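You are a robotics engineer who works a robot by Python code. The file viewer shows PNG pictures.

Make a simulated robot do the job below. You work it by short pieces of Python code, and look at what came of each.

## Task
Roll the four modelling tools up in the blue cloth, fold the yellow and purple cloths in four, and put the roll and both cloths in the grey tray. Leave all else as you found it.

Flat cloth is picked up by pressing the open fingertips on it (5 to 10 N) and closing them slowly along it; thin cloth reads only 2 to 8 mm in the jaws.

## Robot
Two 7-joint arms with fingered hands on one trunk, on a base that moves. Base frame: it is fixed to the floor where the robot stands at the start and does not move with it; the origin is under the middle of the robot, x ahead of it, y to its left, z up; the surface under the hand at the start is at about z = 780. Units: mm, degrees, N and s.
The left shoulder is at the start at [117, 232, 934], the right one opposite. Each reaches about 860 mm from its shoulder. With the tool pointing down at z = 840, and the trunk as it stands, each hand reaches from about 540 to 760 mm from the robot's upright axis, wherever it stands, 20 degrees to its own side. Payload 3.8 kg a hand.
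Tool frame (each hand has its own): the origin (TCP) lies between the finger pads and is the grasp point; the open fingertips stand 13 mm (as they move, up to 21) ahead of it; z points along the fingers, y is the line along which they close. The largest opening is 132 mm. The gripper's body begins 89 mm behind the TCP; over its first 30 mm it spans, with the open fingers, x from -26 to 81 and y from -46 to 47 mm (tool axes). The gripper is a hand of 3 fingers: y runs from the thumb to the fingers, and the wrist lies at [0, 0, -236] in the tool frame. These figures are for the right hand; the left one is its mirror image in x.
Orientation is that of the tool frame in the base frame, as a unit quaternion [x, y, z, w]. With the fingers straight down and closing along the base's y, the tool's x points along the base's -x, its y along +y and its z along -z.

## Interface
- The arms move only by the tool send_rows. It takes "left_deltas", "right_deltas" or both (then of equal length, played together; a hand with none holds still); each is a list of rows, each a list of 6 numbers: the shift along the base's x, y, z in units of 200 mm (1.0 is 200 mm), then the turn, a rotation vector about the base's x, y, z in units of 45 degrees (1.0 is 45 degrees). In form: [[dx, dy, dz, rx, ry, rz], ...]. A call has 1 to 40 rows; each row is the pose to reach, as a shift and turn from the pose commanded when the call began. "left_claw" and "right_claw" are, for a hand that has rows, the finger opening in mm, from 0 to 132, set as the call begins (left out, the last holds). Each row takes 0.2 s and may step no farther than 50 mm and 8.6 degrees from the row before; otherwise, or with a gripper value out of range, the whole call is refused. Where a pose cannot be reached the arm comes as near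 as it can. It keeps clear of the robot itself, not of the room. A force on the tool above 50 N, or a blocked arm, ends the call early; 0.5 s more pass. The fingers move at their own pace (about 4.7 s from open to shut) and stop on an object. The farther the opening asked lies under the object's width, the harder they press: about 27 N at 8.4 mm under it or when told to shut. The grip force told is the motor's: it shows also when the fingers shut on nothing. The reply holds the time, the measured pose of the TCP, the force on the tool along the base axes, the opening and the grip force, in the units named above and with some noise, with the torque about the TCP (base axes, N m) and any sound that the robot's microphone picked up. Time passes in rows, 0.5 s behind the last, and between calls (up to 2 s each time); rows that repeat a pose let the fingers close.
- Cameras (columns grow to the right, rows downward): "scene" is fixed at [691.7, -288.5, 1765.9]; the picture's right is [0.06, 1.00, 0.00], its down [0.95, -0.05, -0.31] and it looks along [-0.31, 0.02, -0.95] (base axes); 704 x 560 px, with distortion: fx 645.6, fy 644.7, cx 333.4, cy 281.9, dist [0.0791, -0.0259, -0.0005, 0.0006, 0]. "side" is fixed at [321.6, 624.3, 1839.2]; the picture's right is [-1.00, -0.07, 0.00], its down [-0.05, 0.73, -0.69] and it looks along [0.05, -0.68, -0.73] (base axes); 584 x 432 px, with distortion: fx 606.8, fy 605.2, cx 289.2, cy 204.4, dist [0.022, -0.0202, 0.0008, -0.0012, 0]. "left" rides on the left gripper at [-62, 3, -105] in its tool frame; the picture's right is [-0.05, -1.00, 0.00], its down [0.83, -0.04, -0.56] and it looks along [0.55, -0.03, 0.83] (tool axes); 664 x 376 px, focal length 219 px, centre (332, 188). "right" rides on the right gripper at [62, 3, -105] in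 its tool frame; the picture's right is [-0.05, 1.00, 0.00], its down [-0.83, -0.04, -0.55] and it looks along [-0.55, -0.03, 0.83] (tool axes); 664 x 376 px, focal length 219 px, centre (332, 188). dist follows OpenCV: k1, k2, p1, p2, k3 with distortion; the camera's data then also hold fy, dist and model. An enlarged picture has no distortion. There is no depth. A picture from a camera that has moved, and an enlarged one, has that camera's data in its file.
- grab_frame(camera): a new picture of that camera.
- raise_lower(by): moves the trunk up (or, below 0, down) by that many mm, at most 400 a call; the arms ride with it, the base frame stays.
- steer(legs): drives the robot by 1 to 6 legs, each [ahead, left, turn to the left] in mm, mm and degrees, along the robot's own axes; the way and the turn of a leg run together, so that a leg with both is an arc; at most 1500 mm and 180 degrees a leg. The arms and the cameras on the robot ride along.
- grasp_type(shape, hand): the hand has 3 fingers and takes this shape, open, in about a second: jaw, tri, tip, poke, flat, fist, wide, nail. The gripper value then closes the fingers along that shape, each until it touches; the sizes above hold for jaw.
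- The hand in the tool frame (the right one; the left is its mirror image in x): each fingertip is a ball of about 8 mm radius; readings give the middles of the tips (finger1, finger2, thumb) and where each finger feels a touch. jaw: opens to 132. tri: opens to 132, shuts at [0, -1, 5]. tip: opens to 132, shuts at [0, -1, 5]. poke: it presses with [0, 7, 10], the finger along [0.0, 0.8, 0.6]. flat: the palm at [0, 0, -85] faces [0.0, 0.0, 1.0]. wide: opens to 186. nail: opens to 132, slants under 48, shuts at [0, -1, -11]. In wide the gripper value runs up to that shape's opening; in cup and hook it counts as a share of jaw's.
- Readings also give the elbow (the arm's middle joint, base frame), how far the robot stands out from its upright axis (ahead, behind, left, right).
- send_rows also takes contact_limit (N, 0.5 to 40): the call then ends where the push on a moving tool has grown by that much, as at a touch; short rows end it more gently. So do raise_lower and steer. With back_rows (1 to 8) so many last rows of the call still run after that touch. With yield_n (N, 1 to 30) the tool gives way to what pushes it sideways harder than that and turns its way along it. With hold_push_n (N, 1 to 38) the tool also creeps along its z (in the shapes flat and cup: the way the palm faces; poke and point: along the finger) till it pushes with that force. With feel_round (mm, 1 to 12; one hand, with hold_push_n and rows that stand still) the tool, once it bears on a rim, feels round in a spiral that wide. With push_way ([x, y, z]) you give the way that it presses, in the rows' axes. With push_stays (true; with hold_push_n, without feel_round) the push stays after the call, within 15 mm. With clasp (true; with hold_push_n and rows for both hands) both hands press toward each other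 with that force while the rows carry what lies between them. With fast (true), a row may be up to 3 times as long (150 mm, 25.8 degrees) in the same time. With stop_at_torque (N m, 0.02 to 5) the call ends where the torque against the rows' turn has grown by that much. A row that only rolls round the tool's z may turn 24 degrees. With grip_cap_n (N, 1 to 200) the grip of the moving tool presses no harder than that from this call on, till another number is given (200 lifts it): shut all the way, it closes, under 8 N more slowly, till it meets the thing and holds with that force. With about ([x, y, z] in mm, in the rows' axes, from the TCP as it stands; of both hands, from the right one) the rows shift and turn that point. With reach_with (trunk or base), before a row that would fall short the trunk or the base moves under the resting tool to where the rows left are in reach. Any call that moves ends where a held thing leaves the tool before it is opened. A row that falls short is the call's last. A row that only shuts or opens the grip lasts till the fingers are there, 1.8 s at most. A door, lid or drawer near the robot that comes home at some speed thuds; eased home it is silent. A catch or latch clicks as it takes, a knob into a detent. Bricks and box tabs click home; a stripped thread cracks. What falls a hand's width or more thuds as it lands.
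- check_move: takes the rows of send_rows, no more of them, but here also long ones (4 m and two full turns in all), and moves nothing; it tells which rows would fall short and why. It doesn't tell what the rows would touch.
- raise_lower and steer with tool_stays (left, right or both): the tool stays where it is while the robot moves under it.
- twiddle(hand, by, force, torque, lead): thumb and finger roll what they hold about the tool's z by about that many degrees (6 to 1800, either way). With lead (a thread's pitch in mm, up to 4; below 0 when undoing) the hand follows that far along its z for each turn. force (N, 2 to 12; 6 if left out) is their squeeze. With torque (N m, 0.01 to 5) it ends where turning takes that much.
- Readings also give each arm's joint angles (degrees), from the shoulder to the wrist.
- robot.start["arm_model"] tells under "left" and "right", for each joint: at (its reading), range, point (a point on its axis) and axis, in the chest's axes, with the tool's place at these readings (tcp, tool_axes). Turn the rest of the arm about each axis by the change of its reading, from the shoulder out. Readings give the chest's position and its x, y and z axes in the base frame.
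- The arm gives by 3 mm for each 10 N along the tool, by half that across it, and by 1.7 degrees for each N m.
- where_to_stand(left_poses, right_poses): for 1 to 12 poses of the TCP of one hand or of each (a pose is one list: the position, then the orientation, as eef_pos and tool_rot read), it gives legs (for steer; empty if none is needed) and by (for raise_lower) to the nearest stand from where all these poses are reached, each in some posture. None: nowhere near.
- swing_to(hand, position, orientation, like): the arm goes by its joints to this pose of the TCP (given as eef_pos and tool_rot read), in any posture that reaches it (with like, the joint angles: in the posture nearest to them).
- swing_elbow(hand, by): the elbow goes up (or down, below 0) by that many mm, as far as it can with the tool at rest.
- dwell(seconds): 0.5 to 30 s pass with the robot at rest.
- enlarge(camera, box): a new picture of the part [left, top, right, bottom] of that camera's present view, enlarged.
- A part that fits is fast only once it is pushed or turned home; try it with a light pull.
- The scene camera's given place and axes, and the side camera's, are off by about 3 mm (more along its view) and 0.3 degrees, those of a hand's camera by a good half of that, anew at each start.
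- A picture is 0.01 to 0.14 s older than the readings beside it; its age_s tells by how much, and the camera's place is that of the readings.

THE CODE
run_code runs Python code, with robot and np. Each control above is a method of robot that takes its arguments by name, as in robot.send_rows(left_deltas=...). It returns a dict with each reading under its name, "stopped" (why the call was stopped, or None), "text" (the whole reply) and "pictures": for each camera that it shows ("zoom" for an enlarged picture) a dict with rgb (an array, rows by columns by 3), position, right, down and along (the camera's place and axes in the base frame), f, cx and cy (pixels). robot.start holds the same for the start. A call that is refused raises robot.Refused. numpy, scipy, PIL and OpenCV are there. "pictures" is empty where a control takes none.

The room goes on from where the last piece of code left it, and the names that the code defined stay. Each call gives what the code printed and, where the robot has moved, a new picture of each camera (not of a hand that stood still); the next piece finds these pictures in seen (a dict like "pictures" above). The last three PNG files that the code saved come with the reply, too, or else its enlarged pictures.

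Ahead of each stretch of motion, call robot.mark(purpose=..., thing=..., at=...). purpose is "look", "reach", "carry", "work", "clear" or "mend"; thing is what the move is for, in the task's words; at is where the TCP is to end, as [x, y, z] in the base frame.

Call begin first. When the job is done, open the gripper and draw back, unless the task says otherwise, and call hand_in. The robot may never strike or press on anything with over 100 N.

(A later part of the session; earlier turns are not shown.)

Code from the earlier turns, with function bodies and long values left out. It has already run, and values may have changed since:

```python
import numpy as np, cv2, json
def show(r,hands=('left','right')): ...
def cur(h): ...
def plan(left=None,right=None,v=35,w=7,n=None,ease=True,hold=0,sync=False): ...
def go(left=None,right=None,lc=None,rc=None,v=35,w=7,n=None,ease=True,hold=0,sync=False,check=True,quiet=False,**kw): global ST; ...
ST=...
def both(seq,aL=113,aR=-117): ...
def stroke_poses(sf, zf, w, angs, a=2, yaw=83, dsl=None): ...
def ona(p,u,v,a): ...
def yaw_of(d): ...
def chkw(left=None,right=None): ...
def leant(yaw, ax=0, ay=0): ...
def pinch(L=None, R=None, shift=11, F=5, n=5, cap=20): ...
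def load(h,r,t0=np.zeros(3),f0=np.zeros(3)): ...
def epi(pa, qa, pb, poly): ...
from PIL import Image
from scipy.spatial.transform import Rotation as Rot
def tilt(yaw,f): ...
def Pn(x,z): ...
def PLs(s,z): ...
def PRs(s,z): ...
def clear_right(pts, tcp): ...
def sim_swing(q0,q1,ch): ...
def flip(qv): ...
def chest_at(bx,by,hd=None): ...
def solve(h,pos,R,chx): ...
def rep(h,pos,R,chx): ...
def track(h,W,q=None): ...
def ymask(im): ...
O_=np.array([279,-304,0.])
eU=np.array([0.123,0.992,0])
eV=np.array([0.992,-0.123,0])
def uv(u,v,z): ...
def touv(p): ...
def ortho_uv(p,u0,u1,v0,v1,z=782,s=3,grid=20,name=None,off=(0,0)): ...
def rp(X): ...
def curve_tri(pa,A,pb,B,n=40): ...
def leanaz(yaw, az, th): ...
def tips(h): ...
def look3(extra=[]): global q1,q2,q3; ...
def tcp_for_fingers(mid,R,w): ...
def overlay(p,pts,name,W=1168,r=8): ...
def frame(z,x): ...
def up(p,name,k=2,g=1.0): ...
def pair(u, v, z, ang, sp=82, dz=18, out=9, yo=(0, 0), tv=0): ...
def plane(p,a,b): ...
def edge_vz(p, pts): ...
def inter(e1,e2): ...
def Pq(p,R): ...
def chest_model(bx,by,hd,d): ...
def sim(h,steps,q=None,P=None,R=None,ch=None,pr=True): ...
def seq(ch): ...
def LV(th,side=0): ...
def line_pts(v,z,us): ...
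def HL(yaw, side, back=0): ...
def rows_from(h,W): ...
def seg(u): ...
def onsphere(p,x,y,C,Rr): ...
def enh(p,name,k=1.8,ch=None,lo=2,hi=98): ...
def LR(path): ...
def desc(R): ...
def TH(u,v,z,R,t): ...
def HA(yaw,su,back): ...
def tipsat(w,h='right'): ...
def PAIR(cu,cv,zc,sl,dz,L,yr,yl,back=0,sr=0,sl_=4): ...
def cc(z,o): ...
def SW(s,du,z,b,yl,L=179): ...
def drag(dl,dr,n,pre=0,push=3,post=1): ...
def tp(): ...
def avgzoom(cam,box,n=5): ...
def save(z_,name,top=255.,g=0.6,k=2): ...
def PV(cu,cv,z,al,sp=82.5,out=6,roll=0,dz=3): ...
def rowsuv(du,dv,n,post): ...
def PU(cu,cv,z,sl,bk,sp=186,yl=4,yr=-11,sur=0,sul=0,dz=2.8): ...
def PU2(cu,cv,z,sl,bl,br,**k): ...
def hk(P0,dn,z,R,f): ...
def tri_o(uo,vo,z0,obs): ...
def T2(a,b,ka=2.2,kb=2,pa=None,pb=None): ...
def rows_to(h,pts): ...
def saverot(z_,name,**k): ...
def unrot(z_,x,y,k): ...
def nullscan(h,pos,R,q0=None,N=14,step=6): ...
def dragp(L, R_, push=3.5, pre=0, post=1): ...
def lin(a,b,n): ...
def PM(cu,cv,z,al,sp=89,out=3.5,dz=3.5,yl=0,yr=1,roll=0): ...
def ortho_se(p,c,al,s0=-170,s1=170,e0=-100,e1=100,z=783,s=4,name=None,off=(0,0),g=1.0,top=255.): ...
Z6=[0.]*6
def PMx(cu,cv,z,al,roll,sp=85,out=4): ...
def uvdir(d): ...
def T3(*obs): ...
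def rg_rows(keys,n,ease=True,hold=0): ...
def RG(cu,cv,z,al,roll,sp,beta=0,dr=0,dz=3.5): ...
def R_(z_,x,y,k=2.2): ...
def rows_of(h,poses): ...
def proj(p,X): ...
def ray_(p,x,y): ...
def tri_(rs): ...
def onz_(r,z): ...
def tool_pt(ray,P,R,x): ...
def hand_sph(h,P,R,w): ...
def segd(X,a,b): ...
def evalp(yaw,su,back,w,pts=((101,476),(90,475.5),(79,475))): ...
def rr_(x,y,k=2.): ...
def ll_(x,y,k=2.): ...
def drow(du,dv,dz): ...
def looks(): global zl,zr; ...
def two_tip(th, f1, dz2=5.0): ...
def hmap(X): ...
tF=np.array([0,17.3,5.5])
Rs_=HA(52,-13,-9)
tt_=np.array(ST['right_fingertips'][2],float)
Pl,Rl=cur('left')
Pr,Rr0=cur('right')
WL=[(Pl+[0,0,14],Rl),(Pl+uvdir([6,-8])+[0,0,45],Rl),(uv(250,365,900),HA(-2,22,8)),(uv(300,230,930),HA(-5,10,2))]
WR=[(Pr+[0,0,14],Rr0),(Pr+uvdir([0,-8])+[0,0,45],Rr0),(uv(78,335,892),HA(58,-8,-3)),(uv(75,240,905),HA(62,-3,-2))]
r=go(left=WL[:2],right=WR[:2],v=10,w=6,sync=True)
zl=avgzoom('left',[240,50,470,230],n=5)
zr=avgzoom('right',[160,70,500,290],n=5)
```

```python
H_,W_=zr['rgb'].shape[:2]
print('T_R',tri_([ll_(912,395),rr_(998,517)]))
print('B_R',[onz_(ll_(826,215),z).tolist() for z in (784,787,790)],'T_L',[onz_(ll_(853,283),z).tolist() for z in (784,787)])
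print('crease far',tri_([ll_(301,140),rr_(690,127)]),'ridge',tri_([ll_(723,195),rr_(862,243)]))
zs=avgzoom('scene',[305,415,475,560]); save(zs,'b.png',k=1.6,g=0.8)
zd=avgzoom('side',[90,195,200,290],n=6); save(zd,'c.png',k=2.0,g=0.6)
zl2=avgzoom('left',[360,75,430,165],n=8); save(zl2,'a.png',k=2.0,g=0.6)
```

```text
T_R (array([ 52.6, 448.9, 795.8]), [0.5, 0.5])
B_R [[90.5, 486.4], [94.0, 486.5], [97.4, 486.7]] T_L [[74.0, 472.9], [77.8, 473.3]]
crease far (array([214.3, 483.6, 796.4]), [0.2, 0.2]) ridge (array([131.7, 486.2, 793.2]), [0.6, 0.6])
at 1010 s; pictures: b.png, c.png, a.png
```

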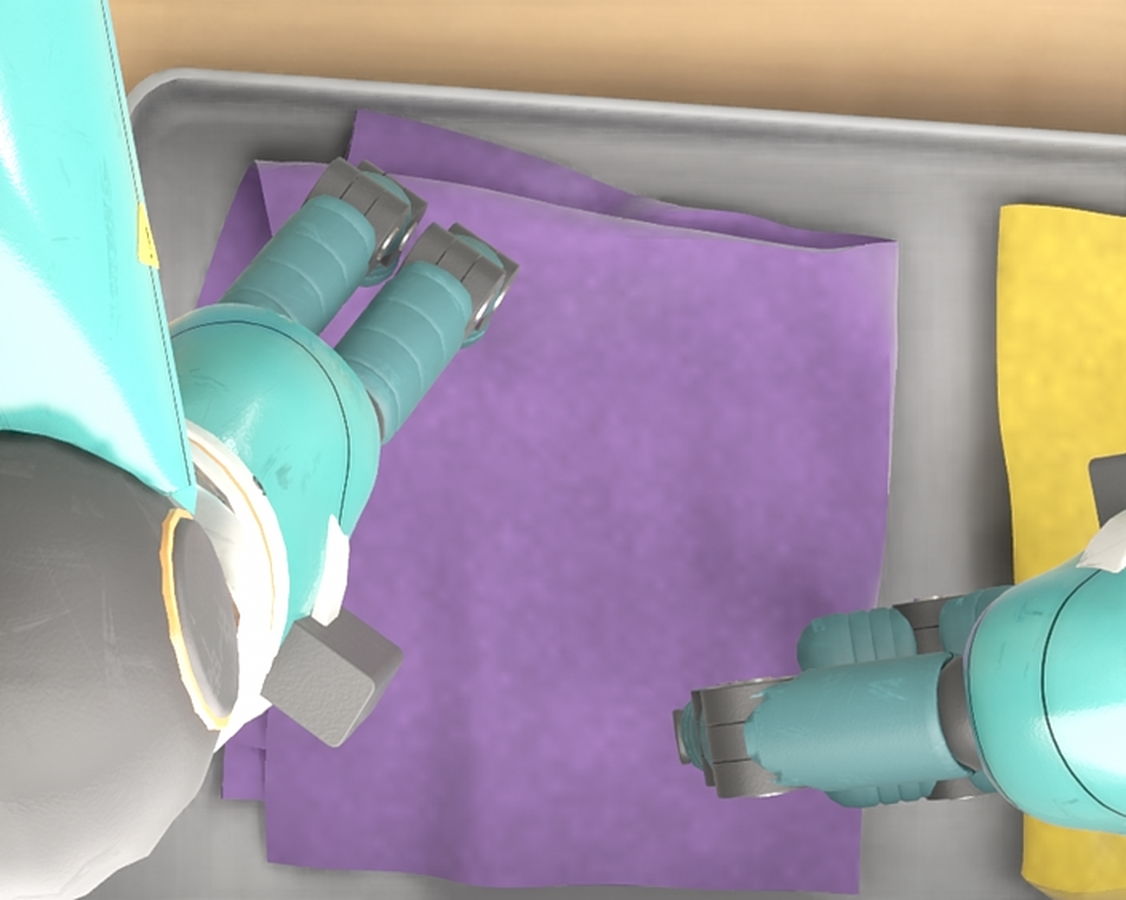

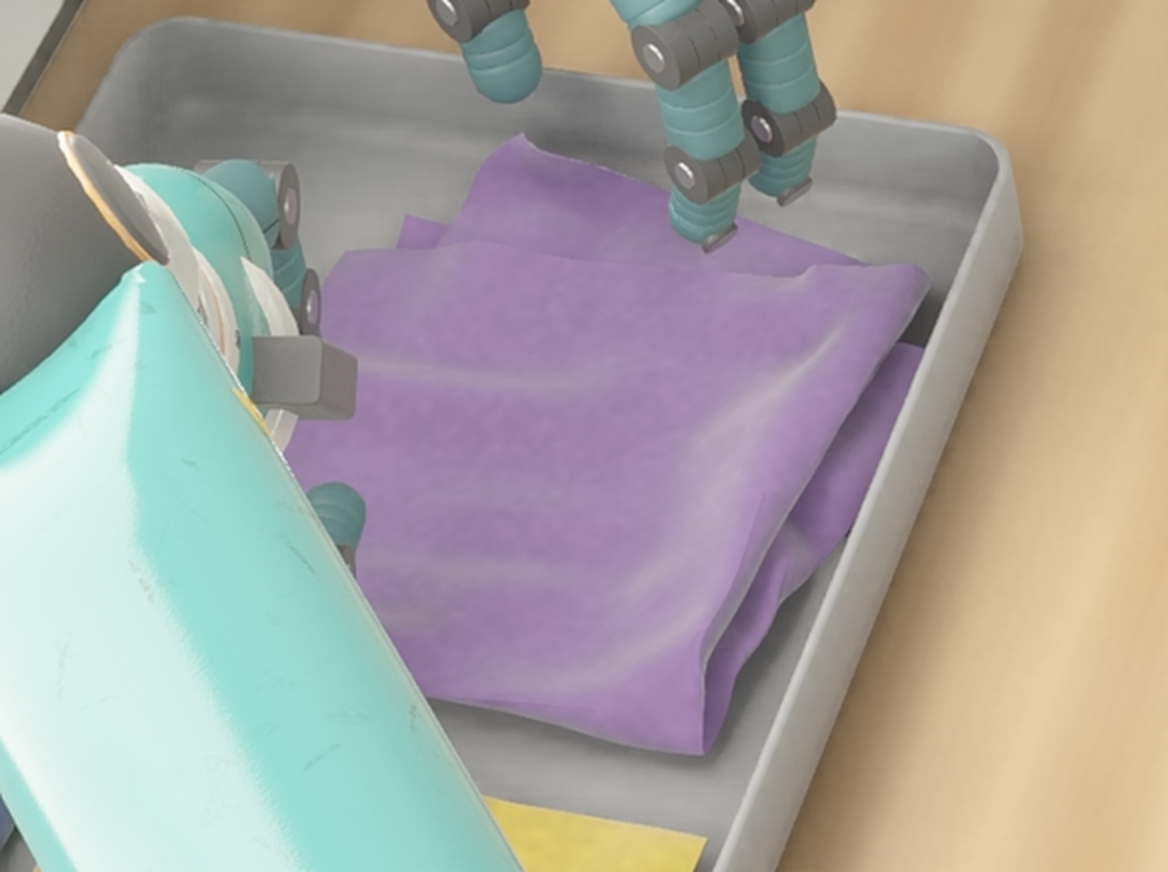

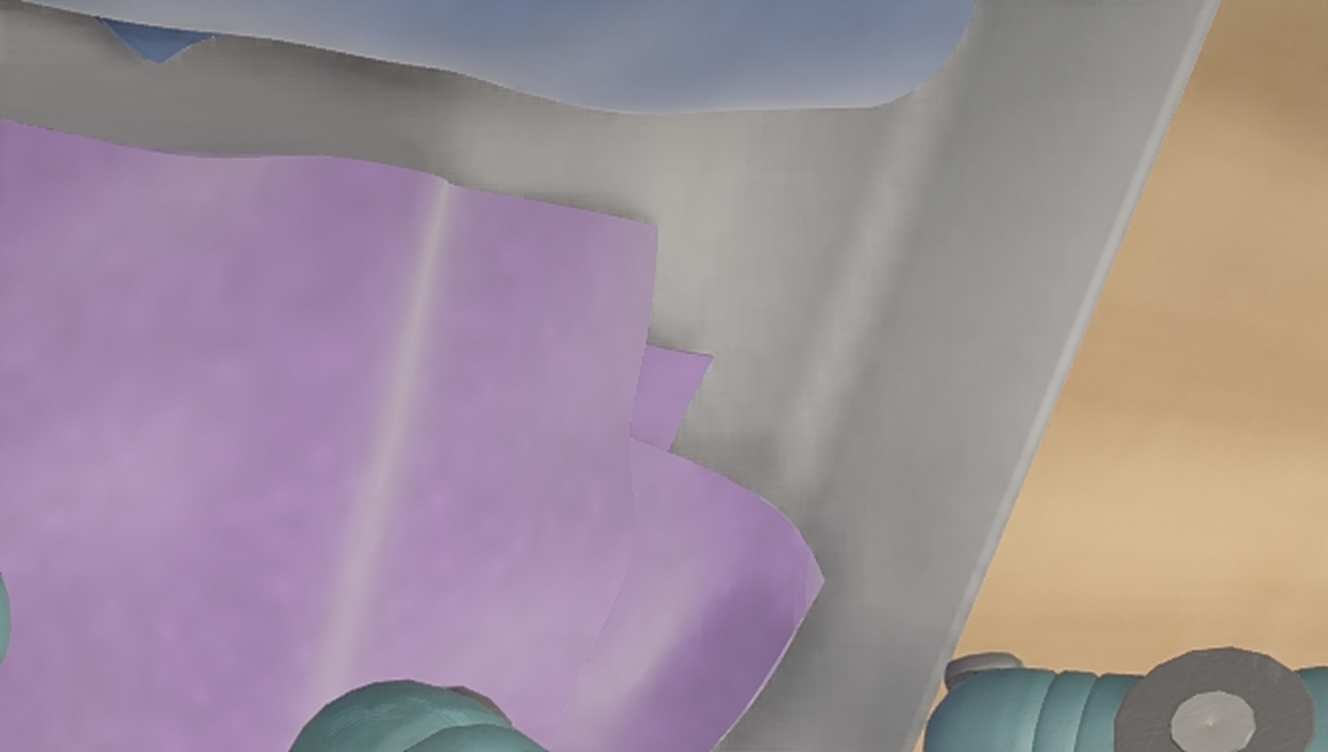

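```python
print('B_R',tri_([ll_(826,215),ray_(zs,268/1.6,861/1.6)]),'T_L',tri_([ll_(853,283),ray_(zs,222/1.6,798/1.6)]))
print([onz_(ray_(zs,x/1.6,y/1.6),z).tolist() for x,y,z in((357,110,784),(256,160,800),(897,241,795),(858,892,795),(268,861,785),(222,798,785))])
rng=np.random.default_rng(0)
eU2,eV2=np.array(eU[:2]),np.array(eV[:2]); O2=np.array(O_[:2])
def sph_tool(h,w):
    s=(w-14)/66.; L=lambda a,b:np.array(a)+(np.array(b)-np.array(a))*s
    th=[L((-16,4.4),(-49,4.6)),L((-26.4,-12.7),(-53.5,-14.2)),L((-46.4,-41.2),(-61.5,-48.9)),np.array((-33,-88.))]
    fi=[L((15,5),(47,5)),L((31,-10.6),(58,-16)),L((43.5,-42.5),(59,-49)),np.array((33,-88.))]
    pts=[]
    for ch,x in((th,0),(fi,12),(fi,-12)):
        for i in range(3):
            for t in (0,.33,.67):
                q=ch[i]+(ch[i+1]-ch[i])*t; pts.append([x,q[0],q[1],[8.5,10.5,12][i]])
    sg=1 if h=='right' else -1
    pts+=[[0,-22,-110,27],[0,22,-110,27],[0,0,-150,38],[0,0,-190,36],[0,0,-236,48],[sg*66,-10,-112,17],[sg*66,14,-112,17],[sg*42,0,-118,14],[-sg*40,0,-130,14],[-sg*40,0,-150,14]]
    return np.array(pts,float)
def place(h,o,w,pt):
    R=HA(*o); S=sph_tool(h,w); X=R.apply(S[:,:3]); k=[0,9,18][int(np.argmin(X[[0,9,18],2]))]
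    X=X-X[k]; Y=np.c_[X[:,:2]@eU2+pt[0],X[:,:2]@eV2+pt[1],X[:,2]+pt[2],S[:,3]]
    return Y,k
def own(h,o,w,pts):
    m=99; 
    for pt in pts:
        Y,k=place(h,o,w,pt); oth=np.ones(len(Y),bool); oth[k:k+3]=False
        onB=(Y[:,0]>78)&(Y[:,1]<492)
        top=np.where(onB,791.,786.)
        c=(Y[:,2]-Y[:,3]-top)[oth].min()+5
        rim=(np.minimum(segd(Y[:,:3],(42,318,809),(42,554,809)),segd(Y[:,:3],(42,320,809),(400,320,809)))-2-Y[:,3]).min()
        roll=(segd(Y[:,:3],(104,519,796),(200,511,799))-17-Y[:,3]).min()
        sill=(549-Y[:,1]-Y[:,3]).min()-8
        re=614-np.linalg.norm(Y[31,:3]-([70,-165,1016] if h=='right' else [530,-137,1016]))
        m=min(m,c,rim,roll,sill,re+8)
    return m,k
HR=[(79,450,793),(82,465,793)]; HLp=[(93,400,793),(91,375,793)]
CR=[];CL=[]
for i in range(7000):
    o=(rng.uniform(-30,180),rng.uniform(-32,10),rng.uniform(-6,25)); w=rng.choice([8,14,30,50,76])
    m,k=own('right',o,w,HR)
    if m>6: CR.append((o,w,m,k,place('right',o,w,HR[1])[0]))
for i in range(5000):
    o=(rng.uniform(-80,100),rng.uniform(15,48),rng.uniform(0,38)); w=rng.choice([8,14,19,30])
    m,k=own('left',o,w,HLp)
    if m>6: CL.append((o,w,m,k,place('left',o,w,HLp[0])[0]))
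print(len(CR),len(CL))
Rr0=cur('right')[1]; Rl0=cur('left')[1]
cr=[np.degrees((HA(*c[0])*Rr0.inv()).magnitude()) for c in CR]; cl=[np.degrees((HA(*c[0])*Rl0.inv()).magnitude()) for c in CL]
out=[]
for i in np.argsort(cr)[:700:3]:
    A=CR[i][4]
    for j in np.argsort(cl)[:900:4]:
        B=CL[j][4]; d=(np.linalg.norm(A[:,None,:3]-B[None,:,:3],axis=2)-A[:,None,3]-B[None,:,3]).min()
        if d>10: out.append((max(cr[i],cl[j])+0.3*min(cr[i],cl[j])-1.2*min(d,22),d,i,j))
out.sort()
for s_,d,i,j in out[:12]: print(round(s_),'clr',round(d),'R',np.round(CR[i][0]),CR[i][1],round(CR[i][2]),CR[i][3],'L',np.round(CL[j][0]),CL[j][1],round(CL[j][2]),CL[j][3])
```

```text
B_R (array([ 84.8, 486.3, 779.1]), [0.1, 0.1]) T_L (array([ 73.7, 473.3, 783.8]), [0.4, 0.4])
[[95.4, 321.4], [72.3, 335.6], [220.8, 343.5], [214.3, 482.8], [84.7, 486.0], [73.6, 473.6]]
352 328
32 clr 12 R [ 26. -12.  22.] 76 9 9 L [-10.  15.  21.] 14 7 9
34 clr 12 R [ 26. -12.  22.] 76 9 9 L [-22.  19.  18.] 14 6 9
37 clr 11 R [ 26. -12.  22.] 76 9 9 L [-29.  20.  18.] 14 6 9
41 clr 12 R [ 26. -12.  22.] 76 9 9 L [-30.  22.  27.] 8 6 9
42 clr 12 R [ 26. -12.  22.] 76 9 9 L [-26.  20.  32.] 8 6 9
47 clr 11 R [ 26. -12.  22.] 76 9 9 L [-33.  16.  26.] 8 6 9
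47 clr 12 R [ 26. -12.  22.] 76 9 9 L [-34.  18.  28.] 8 7 9
49 clr 10 R [14. -7. 24.] 50 9 9 L [-26.  20.  32.] 8 6 9
52 clr 10 R [ 26. -12.  22.] 76 9 9 L [-41.  24.  26.] 14 7 9
54 clr 12 R [ 26. -12.  22.] 76 9 9 L [-45.  30.  28.] 14 6 9
54 clr 10 R [ 7.  1. 21.] 76 7 9 L [-26.  20.  32.] 8 6 9
55 clr 12 R [ 26. -12.  22.] 76 9 9 L [-45.  30.  31.] 14 7 9
at 1010 s; pictures: none, as the robot has not moved
```

```python
HR=[(77,447,793),(80,464,793)]; HLp=[(91,376,793),(90,346,793)]
CR=[];CL=[]
for i in range(7000):
    o=(rng.uniform(20,110),rng.uniform(-32,0),rng.uniform(-6,25)); w=rng.choice([8,14,22,30,45])
    m,k=own('right',o,w,HR)
    if m>6.5: CR.append((o,w,m,k,place('right',o,w,HR[1])[0]))
for i in range(6000):
    o=(rng.uniform(-50,40),rng.uniform(15,45),rng.uniform(5,32)); w=rng.choice([8,14,19])
    m,k=own('left',o,w,HLp)
    if m>6.5: CL.append((o,w,m,k,place('left',o,w,HLp[0])[0]))
print(len(CR),len(CL))
cr=[np.degrees((HA(*c[0])*Rr0.inv()).magnitude()) for c in CR]; cl=[np.degrees((HA(*c[0])*Rl0.inv()).magnitude()) for c in CL]
out=[]
for i in np.argsort(cr)[:400:2]:
    A=CR[i][4]
    for j in np.argsort(cl)[:600:3]:
        B=CL[j][4]; d=(np.linalg.norm(A[:,None,:3]-B[None,:,:3],axis=2)-A[:,None,3]-B[None,:,3]).min()
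        if d>10: out.append((max(cr[i],cl[j])+0.3*min(cr[i],cl[j])-1.5*min(d,25)-3*min(CR[i][2],CL[j][2]),d,i,j))
out.sort(); seen_=set()
for s_,d,i,j in out:
    if i in seen_: continue
    seen_.add(i); print(round(s_),'clr',round(d),'R',np.round(CR[i][0]),CR[i][1],round(CR[i][2]),CR[i][3],'L',np.round(CL[j][0]),CL[j][1],round(CL[j][2]),CL[j][3])
    if len(seen_)>11: break
```

```text
321 21
-19 clr 28 R [ 64. -28.  10.] 14 8 9 L [-15.  16.  19.] 8 7 9
-19 clr 25 R [ 61. -28.  14.] 14 8 9 L [-15.  16.  19.] 8 7 9
-18 clr 24 R [ 63. -24.  12.] 22 7 9 L [-15.  16.  19.] 8 7 9
-17 clr 24 R [ 63. -25.  14.] 22 7 9 L [-15.  16.  19.] 8 7 9
-16 clr 26 R [ 70. -28.  11.] 8 7 9 L [-15.  16.  19.] 8 7 9
-15 clr 25 R [ 61. -31.  15.] 14 7 9 L [-15.  16.  19.] 8 7 9
-15 clr 24 R [ 69. -26.  13.] 14 7 9 L [-15.  16.  19.] 8 7 9
-15 clr 26 R [ 66. -29.  16.] 22 7 9 L [-15.  16.  19.] 8 7 9
-15 clr 27 R [ 64. -30.  16.] 30 7 9 L [-15.  16.  19.] 8 7 9
-14 clr 25 R [ 64. -29.  17.] 22 8 9 L [-15.  16.  19.] 8 7 9
-14 clr 25 R [ 57. -23.  12.] 14 7 9 L [-22.  16.  23.] 8 7 9
-13 clr 24 R [ 62. -27.  18.] 22 8 9 L [-15.  16.  19.] 8 7 9
at 1010 s; pictures: none, as the robot has not moved
```

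```python
oR=(64,-27,11); oL=(-12,21,19)
for oL_ in ((-12,21,19),(-10,24,20),(-15,18,19)):
  for wl in (12,19):
    B=place('left',oL_,wl,HLp[0])[0]; A=place('right',oR,14,HR[1])[0]
    print(oL_,wl,own('left',oL_,wl,HLp),round((np.linalg.norm(A[:,None,:3]-B[None,:,:3],axis=2)-A[:,None,3]-B[None,:,3]).min()),B[[0,9,18],:3].round().tolist())
print(own('right',oR,14,HR),A[[0,9,18],:3].round().tolist())
RR_=HA(*oR); RL_=HA(*oL); f1R=np.array([12,15.,5]); f1L=np.array([12,17.8,5.5])
WR=[TH(82,420,842,HA(58,-20,1),np.array([12,30.,5])),TH(78,444,818,RR_,f1R),TH(77,447,801,RR_,f1R)]
WL=[TH(160,395,838,HA(-4,27,14),f1L),TH(104,370,830,RL_,f1L),TH(97,370,826,RL_,f1L)]
def sim(a,wl0,wl1,wr0,wr1):
    n=len(a['right_deltas']); o=[]
    for k in range(n):
        Y={}
        for h,w0,w1 in(('left',wl0,wl1),('right',wr0,wr1)):
            P,R=cur(h); row=np.array(a[h+'_deltas'][k]); P=P+row[:3]*200; R=Rot.from_rotvec(np.radians(row[3:]*45))*R
            w=w0+np.clip(w1-w0,-5.6*(k+1),5.6*(k+1)); S=sph_tool(h,w); X=P+R.apply(S[:,:3])
            Y[h]=np.c_[(X[:,:2]-O2)@eU2,(X[:,:2]-O2)@eV2,X[:,2],S[:,3]]
        A,B=Y['right'],Y['left']; Z=np.vstack([A,B])
        o.append([round(x) for x in((np.linalg.norm(A[:,None,:3]-B[None,:,:3],axis=2)-A[:,None,3]-B[None,:,3]).min(),
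          (np.minimum(segd(Z[:,:3],(42,318,809),(42,554,809)),segd(Z[:,:3],(42,320,809),(400,320,809)))-2-Z[:,3]).min(),
          (segd(Z[:,:3],(104,519,796),(340,511,799))-19-Z[:,3]).min(),(A[:,2]-A[:,3]).min(),(B[:,2]-B[:,3]).min())])
    return o
a=plan(WL,WR,9,4,None,True,0,True); print(sim(a,19,19,76,14))
track('right',WR); track('left',WL); print(robot.check_move(**a)['text'][:22])
```

```text
(-12, 21, 19) 12 (np.float64(4.873507578492422), 9) 28 [[64.0, 383.0, 807.0], [91.0, 376.0, 793.0], [90.0, 398.0, 801.0]]
(-12, 21, 19) 19 (np.float64(3.8482139772758117), 9) 28 [[57.0, 382.0, 809.0], [91.0, 376.0, 793.0], [90.0, 398.0, 801.0]]
(-10, 24, 20) 12 (np.float64(3.5494584343832685), 9) 28 [[65.0, 384.0, 809.0], [91.0, 376.0, 793.0], [92.0, 398.0, 801.0]]
(-10, 24, 20) 19 (np.float64(4.241134448221146), 9) 28 [[59.0, 383.0, 811.0], [91.0, 376.0, 793.0], [92.0, 398.0, 801.0]]
(-15, 18, 19) 12 (np.float64(6.217513449690955), 9) 27 [[63.0, 382.0, 805.0], [91.0, 376.0, 793.0], [89.0, 398.0, 802.0]]
(-15, 18, 19) 19 (np.float64(1.8764132673056757), 9) 27 [[56.0, 380.0, 807.0], [91.0, 376.0, 793.0], [89.0, 398.0, 802.0]]
(np.float64(8.135118423098952), 9) [[79.0, 496.0, 800.0], [80.0, 464.0, 793.0], [100.0, 471.0, 805.0]]
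[[72, 26, 43, 828, 823], [59, 27, 49, 829, 825], [46, 27, 56, 829, 826], [34, 28, 52, 830, 828], [25, 29, 49, 831, 829], [18, 29, 46, 831, 830], [16, 30, 44, 831, 830], [14, 31, 43, 831, 830], [12, 32, 42, 830, 830], [12, 32, 42, 828, 829], [14, 32, 41, 825, 828], [14, 31, 39, 822, 827], [14, 29, 37, 819, 825], [15, 28, 35, 815, 824], [15, 27, 32, 811, 822], [14, 24, 28, 805, 821], [15, 17, 24, 796, 819], [13, 15, 23, 792, 818]]
r [ 737. -282.  847.] err 0.1 [123, 38, -73, 18, -72, 93, 30] elb [ 430. -311. 1040.] clr 233
r [ 746. -281.  829.] err 0.0 [114, 53, -67, 47, -70, 77, 33] elb [ 392. -397. 1014.] clr 192
r [ 749. -282.  812.] err 0.0 [112, 52, -67, 45, -70, 75, 31] elb [ 394. -393. 1006.] clr 194
l [ 699. -207.  853.] err 0.0 [122, 30, -70, 62, -90, 66, -25] elb [ 525.  171. 1026.] 
l [ 664. -262.  845.] err 0.0 [127, 21, -76, 59, -98, 66, -23] elb [ 506.  113. 1038.] 
l [ 663. -269.  841.] err 0.0 [127, 19, -76, 58, -98, 66, -23] elb [ 502.  106. 1036.] 
every row is in reach
at 1010 s; pictures: scene, side
```

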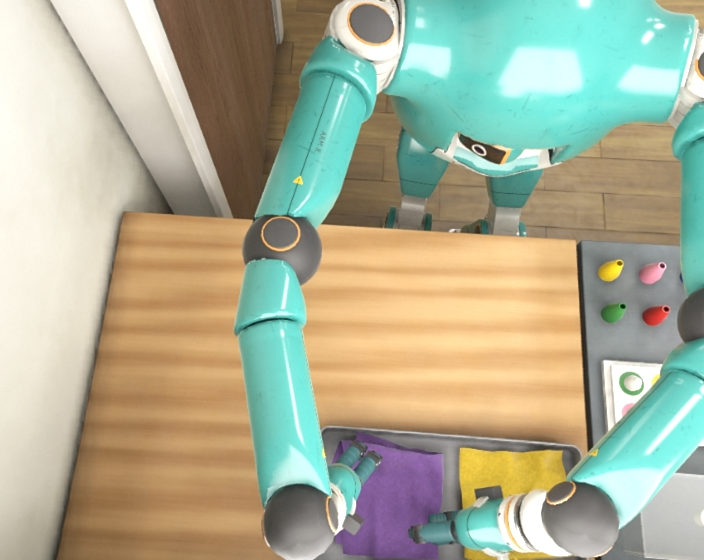

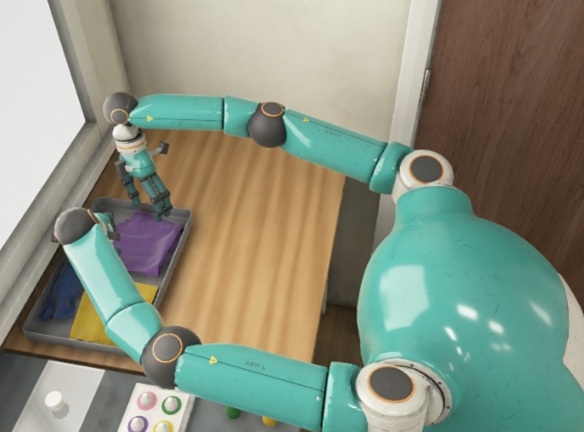

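```python
oL=(-15,19,18); RL_=HA(*oL); f1L=np.array([12,14.2,5.3])
print(own('left',oL,12,HLp))
WR=[TH(84,408,846,HA(58,-19,3),np.array([12,30.,5])),TH(78,443,819,RR_,f1R),TH(77,447,801,RR_,f1R)]
WL=[TH(175,400,836,HA(-5,27,12),f1L),TH(135,368,830,RL_,f1L),TH(124,365,827,RL_,f1L)]
a=plan(WL,WR,9,4,None,True,0,True); s_=np.array(sim(a,19,12,76,14)); print(s_.min(0))
t=robot.check_move(**a)['text']
if 'every row is in reach' in t and s_[:,:3].min()>10:
    robot.mark(purpose='reach',thing='purple cloth',at=[float(x) for x in WR[-1][0]])
    r=robot.send_rows(**a,left_claw=12,right_claw=14); ST.update(r); show(r); tp()
    def looks3():
        global zl,zr
        zl=avgzoom('left',[200,20,520,260],n=5); save(zl,'a.png',k=2.0,g=0.7)
        zr=avgzoom('right',[220,0,664,290],n=5); saverot(zr,'b.png',k=2.0,g=0.6)
        f=lambda z_:ortho_uv(dict(z_,rgb=(np.clip(z_['rgb']/255,0,1)**0.6*255).astype(np.uint8)),30,170,310,520,z=787,s=5,grid=10)
        Image.fromarray(np.hstack([f(zr),f(zl)])).save('c.png')
    looks3()
```

```text
(np.float64(5.910475805720921), 9)
[ 16  15  23 792 819]
t 1012.9 stopped None
left pos [661.7, -240.2, 839.5] z [ 0.26 -0.36 -0.9 ] y [ 0.3   0.91 -0.28] w 11.9 gf 0.1 F [-0.3, -0.1, -0.5] elb [512.0, 130.0, 1037.0] q [126, 24, -76, 64, -98, 69, -24]
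right pos [749.2, -281.7, 810.4] z [ 0.23  0.43 -0.87] y [-0.89  0.45 -0.02] w 13.3 gf 0.0 F [-0.7, 0.2, -0.1] elb [395.0, -390.8, 1005.0] q [112, 51, -67, 45, -70, 76, 31]
left [[120.7, 387.1, 835.0], [123.3, 364.4, 826.6], [94.6, 370.3, 841.0]]
right [[77.3, 446.9, 799.8], [97.4, 453.2, 811.7], [77.7, 479.2, 807.1]]
at 1013 s; pictures: scene, right, left, side, a.png, b.png, c.png
```

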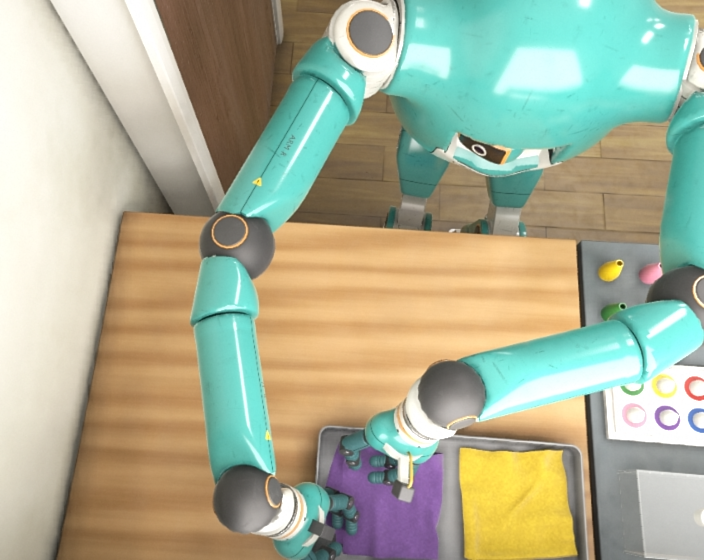

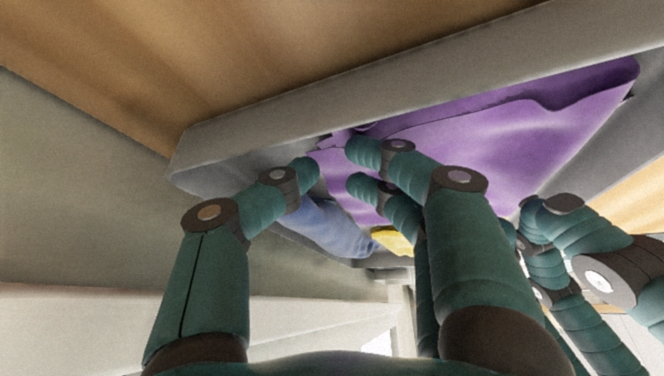

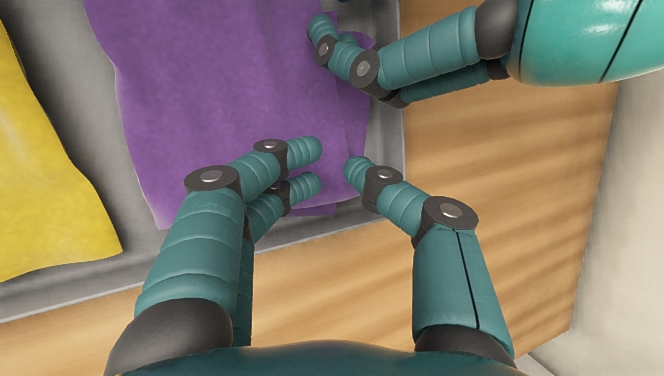

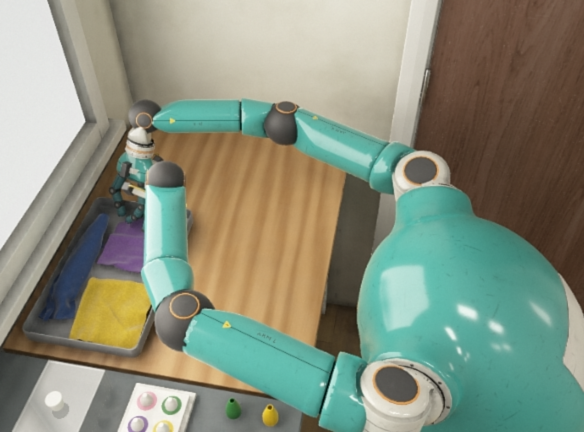

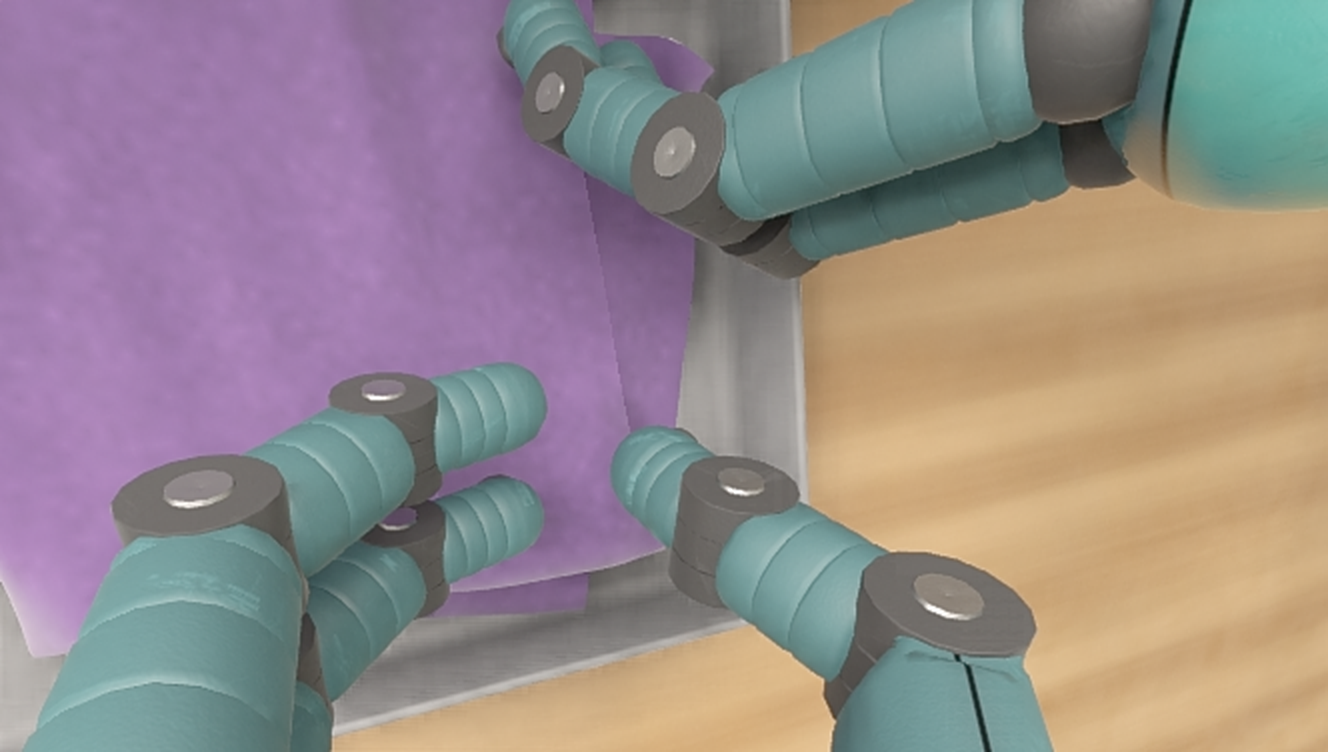

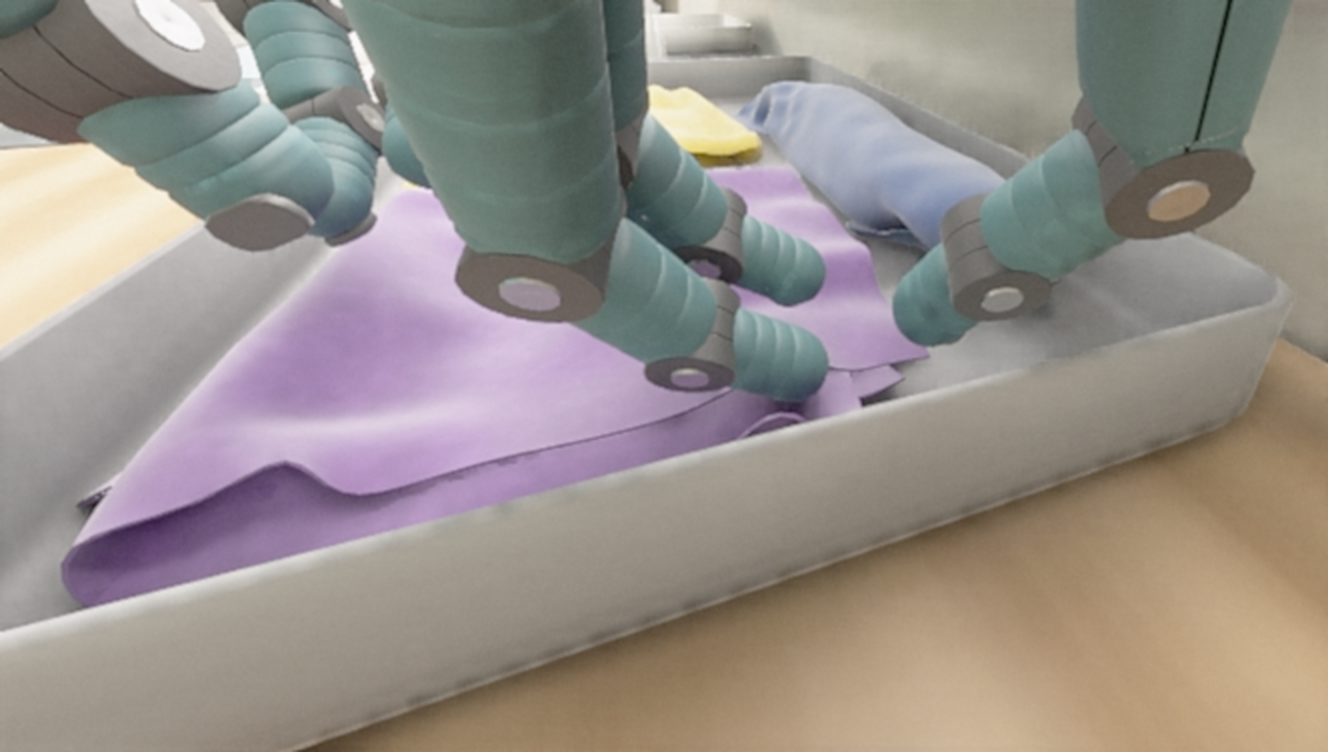

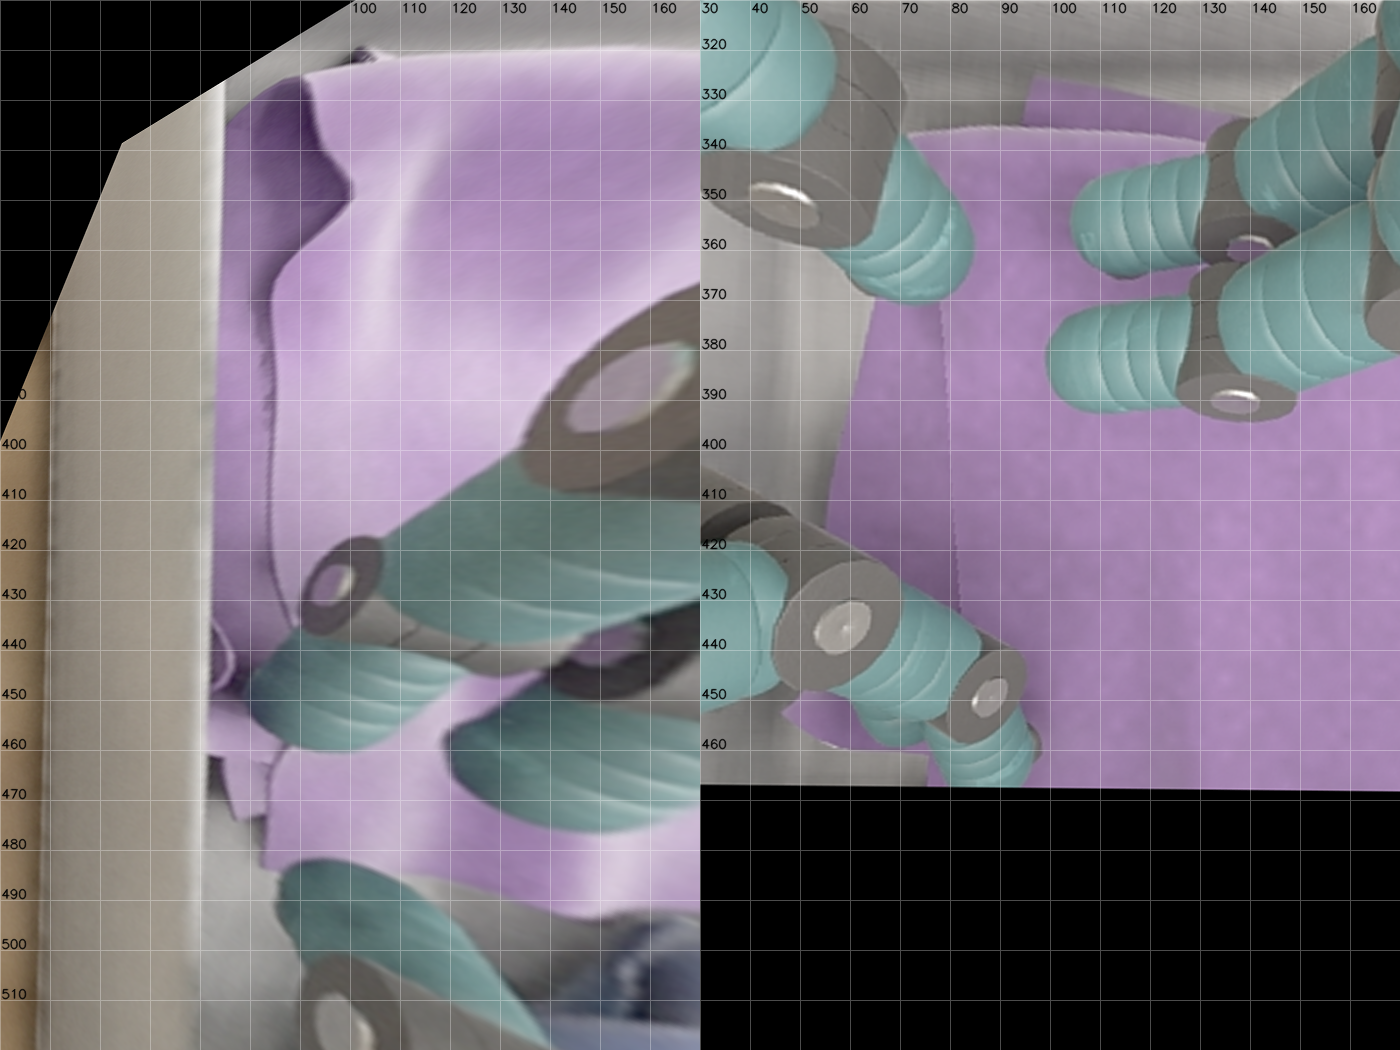

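```python
rows=[drow(-3,1.5,1.5),drow(-4.3,2,1),drow(-4.3,2,0),drow(-4.3,2,0),drow(-4.3,2,0),drow(-4.3,2,0)]+[drow(-4.3+5*s,2+16*s,0) for s in (0.1,0.3,0.5,0.7,0.9,1,1)]
robot.mark(purpose='work',thing='purple cloth',at=[float(x) for x in cur('right')[0]+uvdir([0.7,18])+[0,0,-7]])
r=robot.send_rows(right_deltas=rows,hold_push_n=7,push_way=[0,0,-1],push_stays=True); ST.update(r); show(r); tp()
looks3()
```

```text
t 1015.7 stopped None
left pos [660.6, -239.7, 840.2] z [ 0.26 -0.36 -0.9 ] y [ 0.3   0.91 -0.28] w 11.9 gf 0.0 F [-0.3, 0.0, -0.4] elb [512.0, 130.0, 1037.0] q [126, 24, -76, 64, -98, 69, -24]
right pos [764.8, -284.3, 804.6] z [ 0.23  0.43 -0.87] y [-0.89  0.45 -0.02] w 13.0 gf 0.1 F [-3.6, -0.2, 8.5] elb [413.0, -359.1, 1003.2] q [114, 45, -67, 31, -70, 78, 25]
left [[121.1, 385.9, 835.7], [123.6, 363.3, 827.3], [94.9, 369.1, 841.7]]
right [[77.1, 462.3, 793.2], [96.7, 469.0, 806.0], [77.0, 495.0, 801.3]]
at 1016 s; pictures: scene, right, side, a.png, b.png, c.png
```

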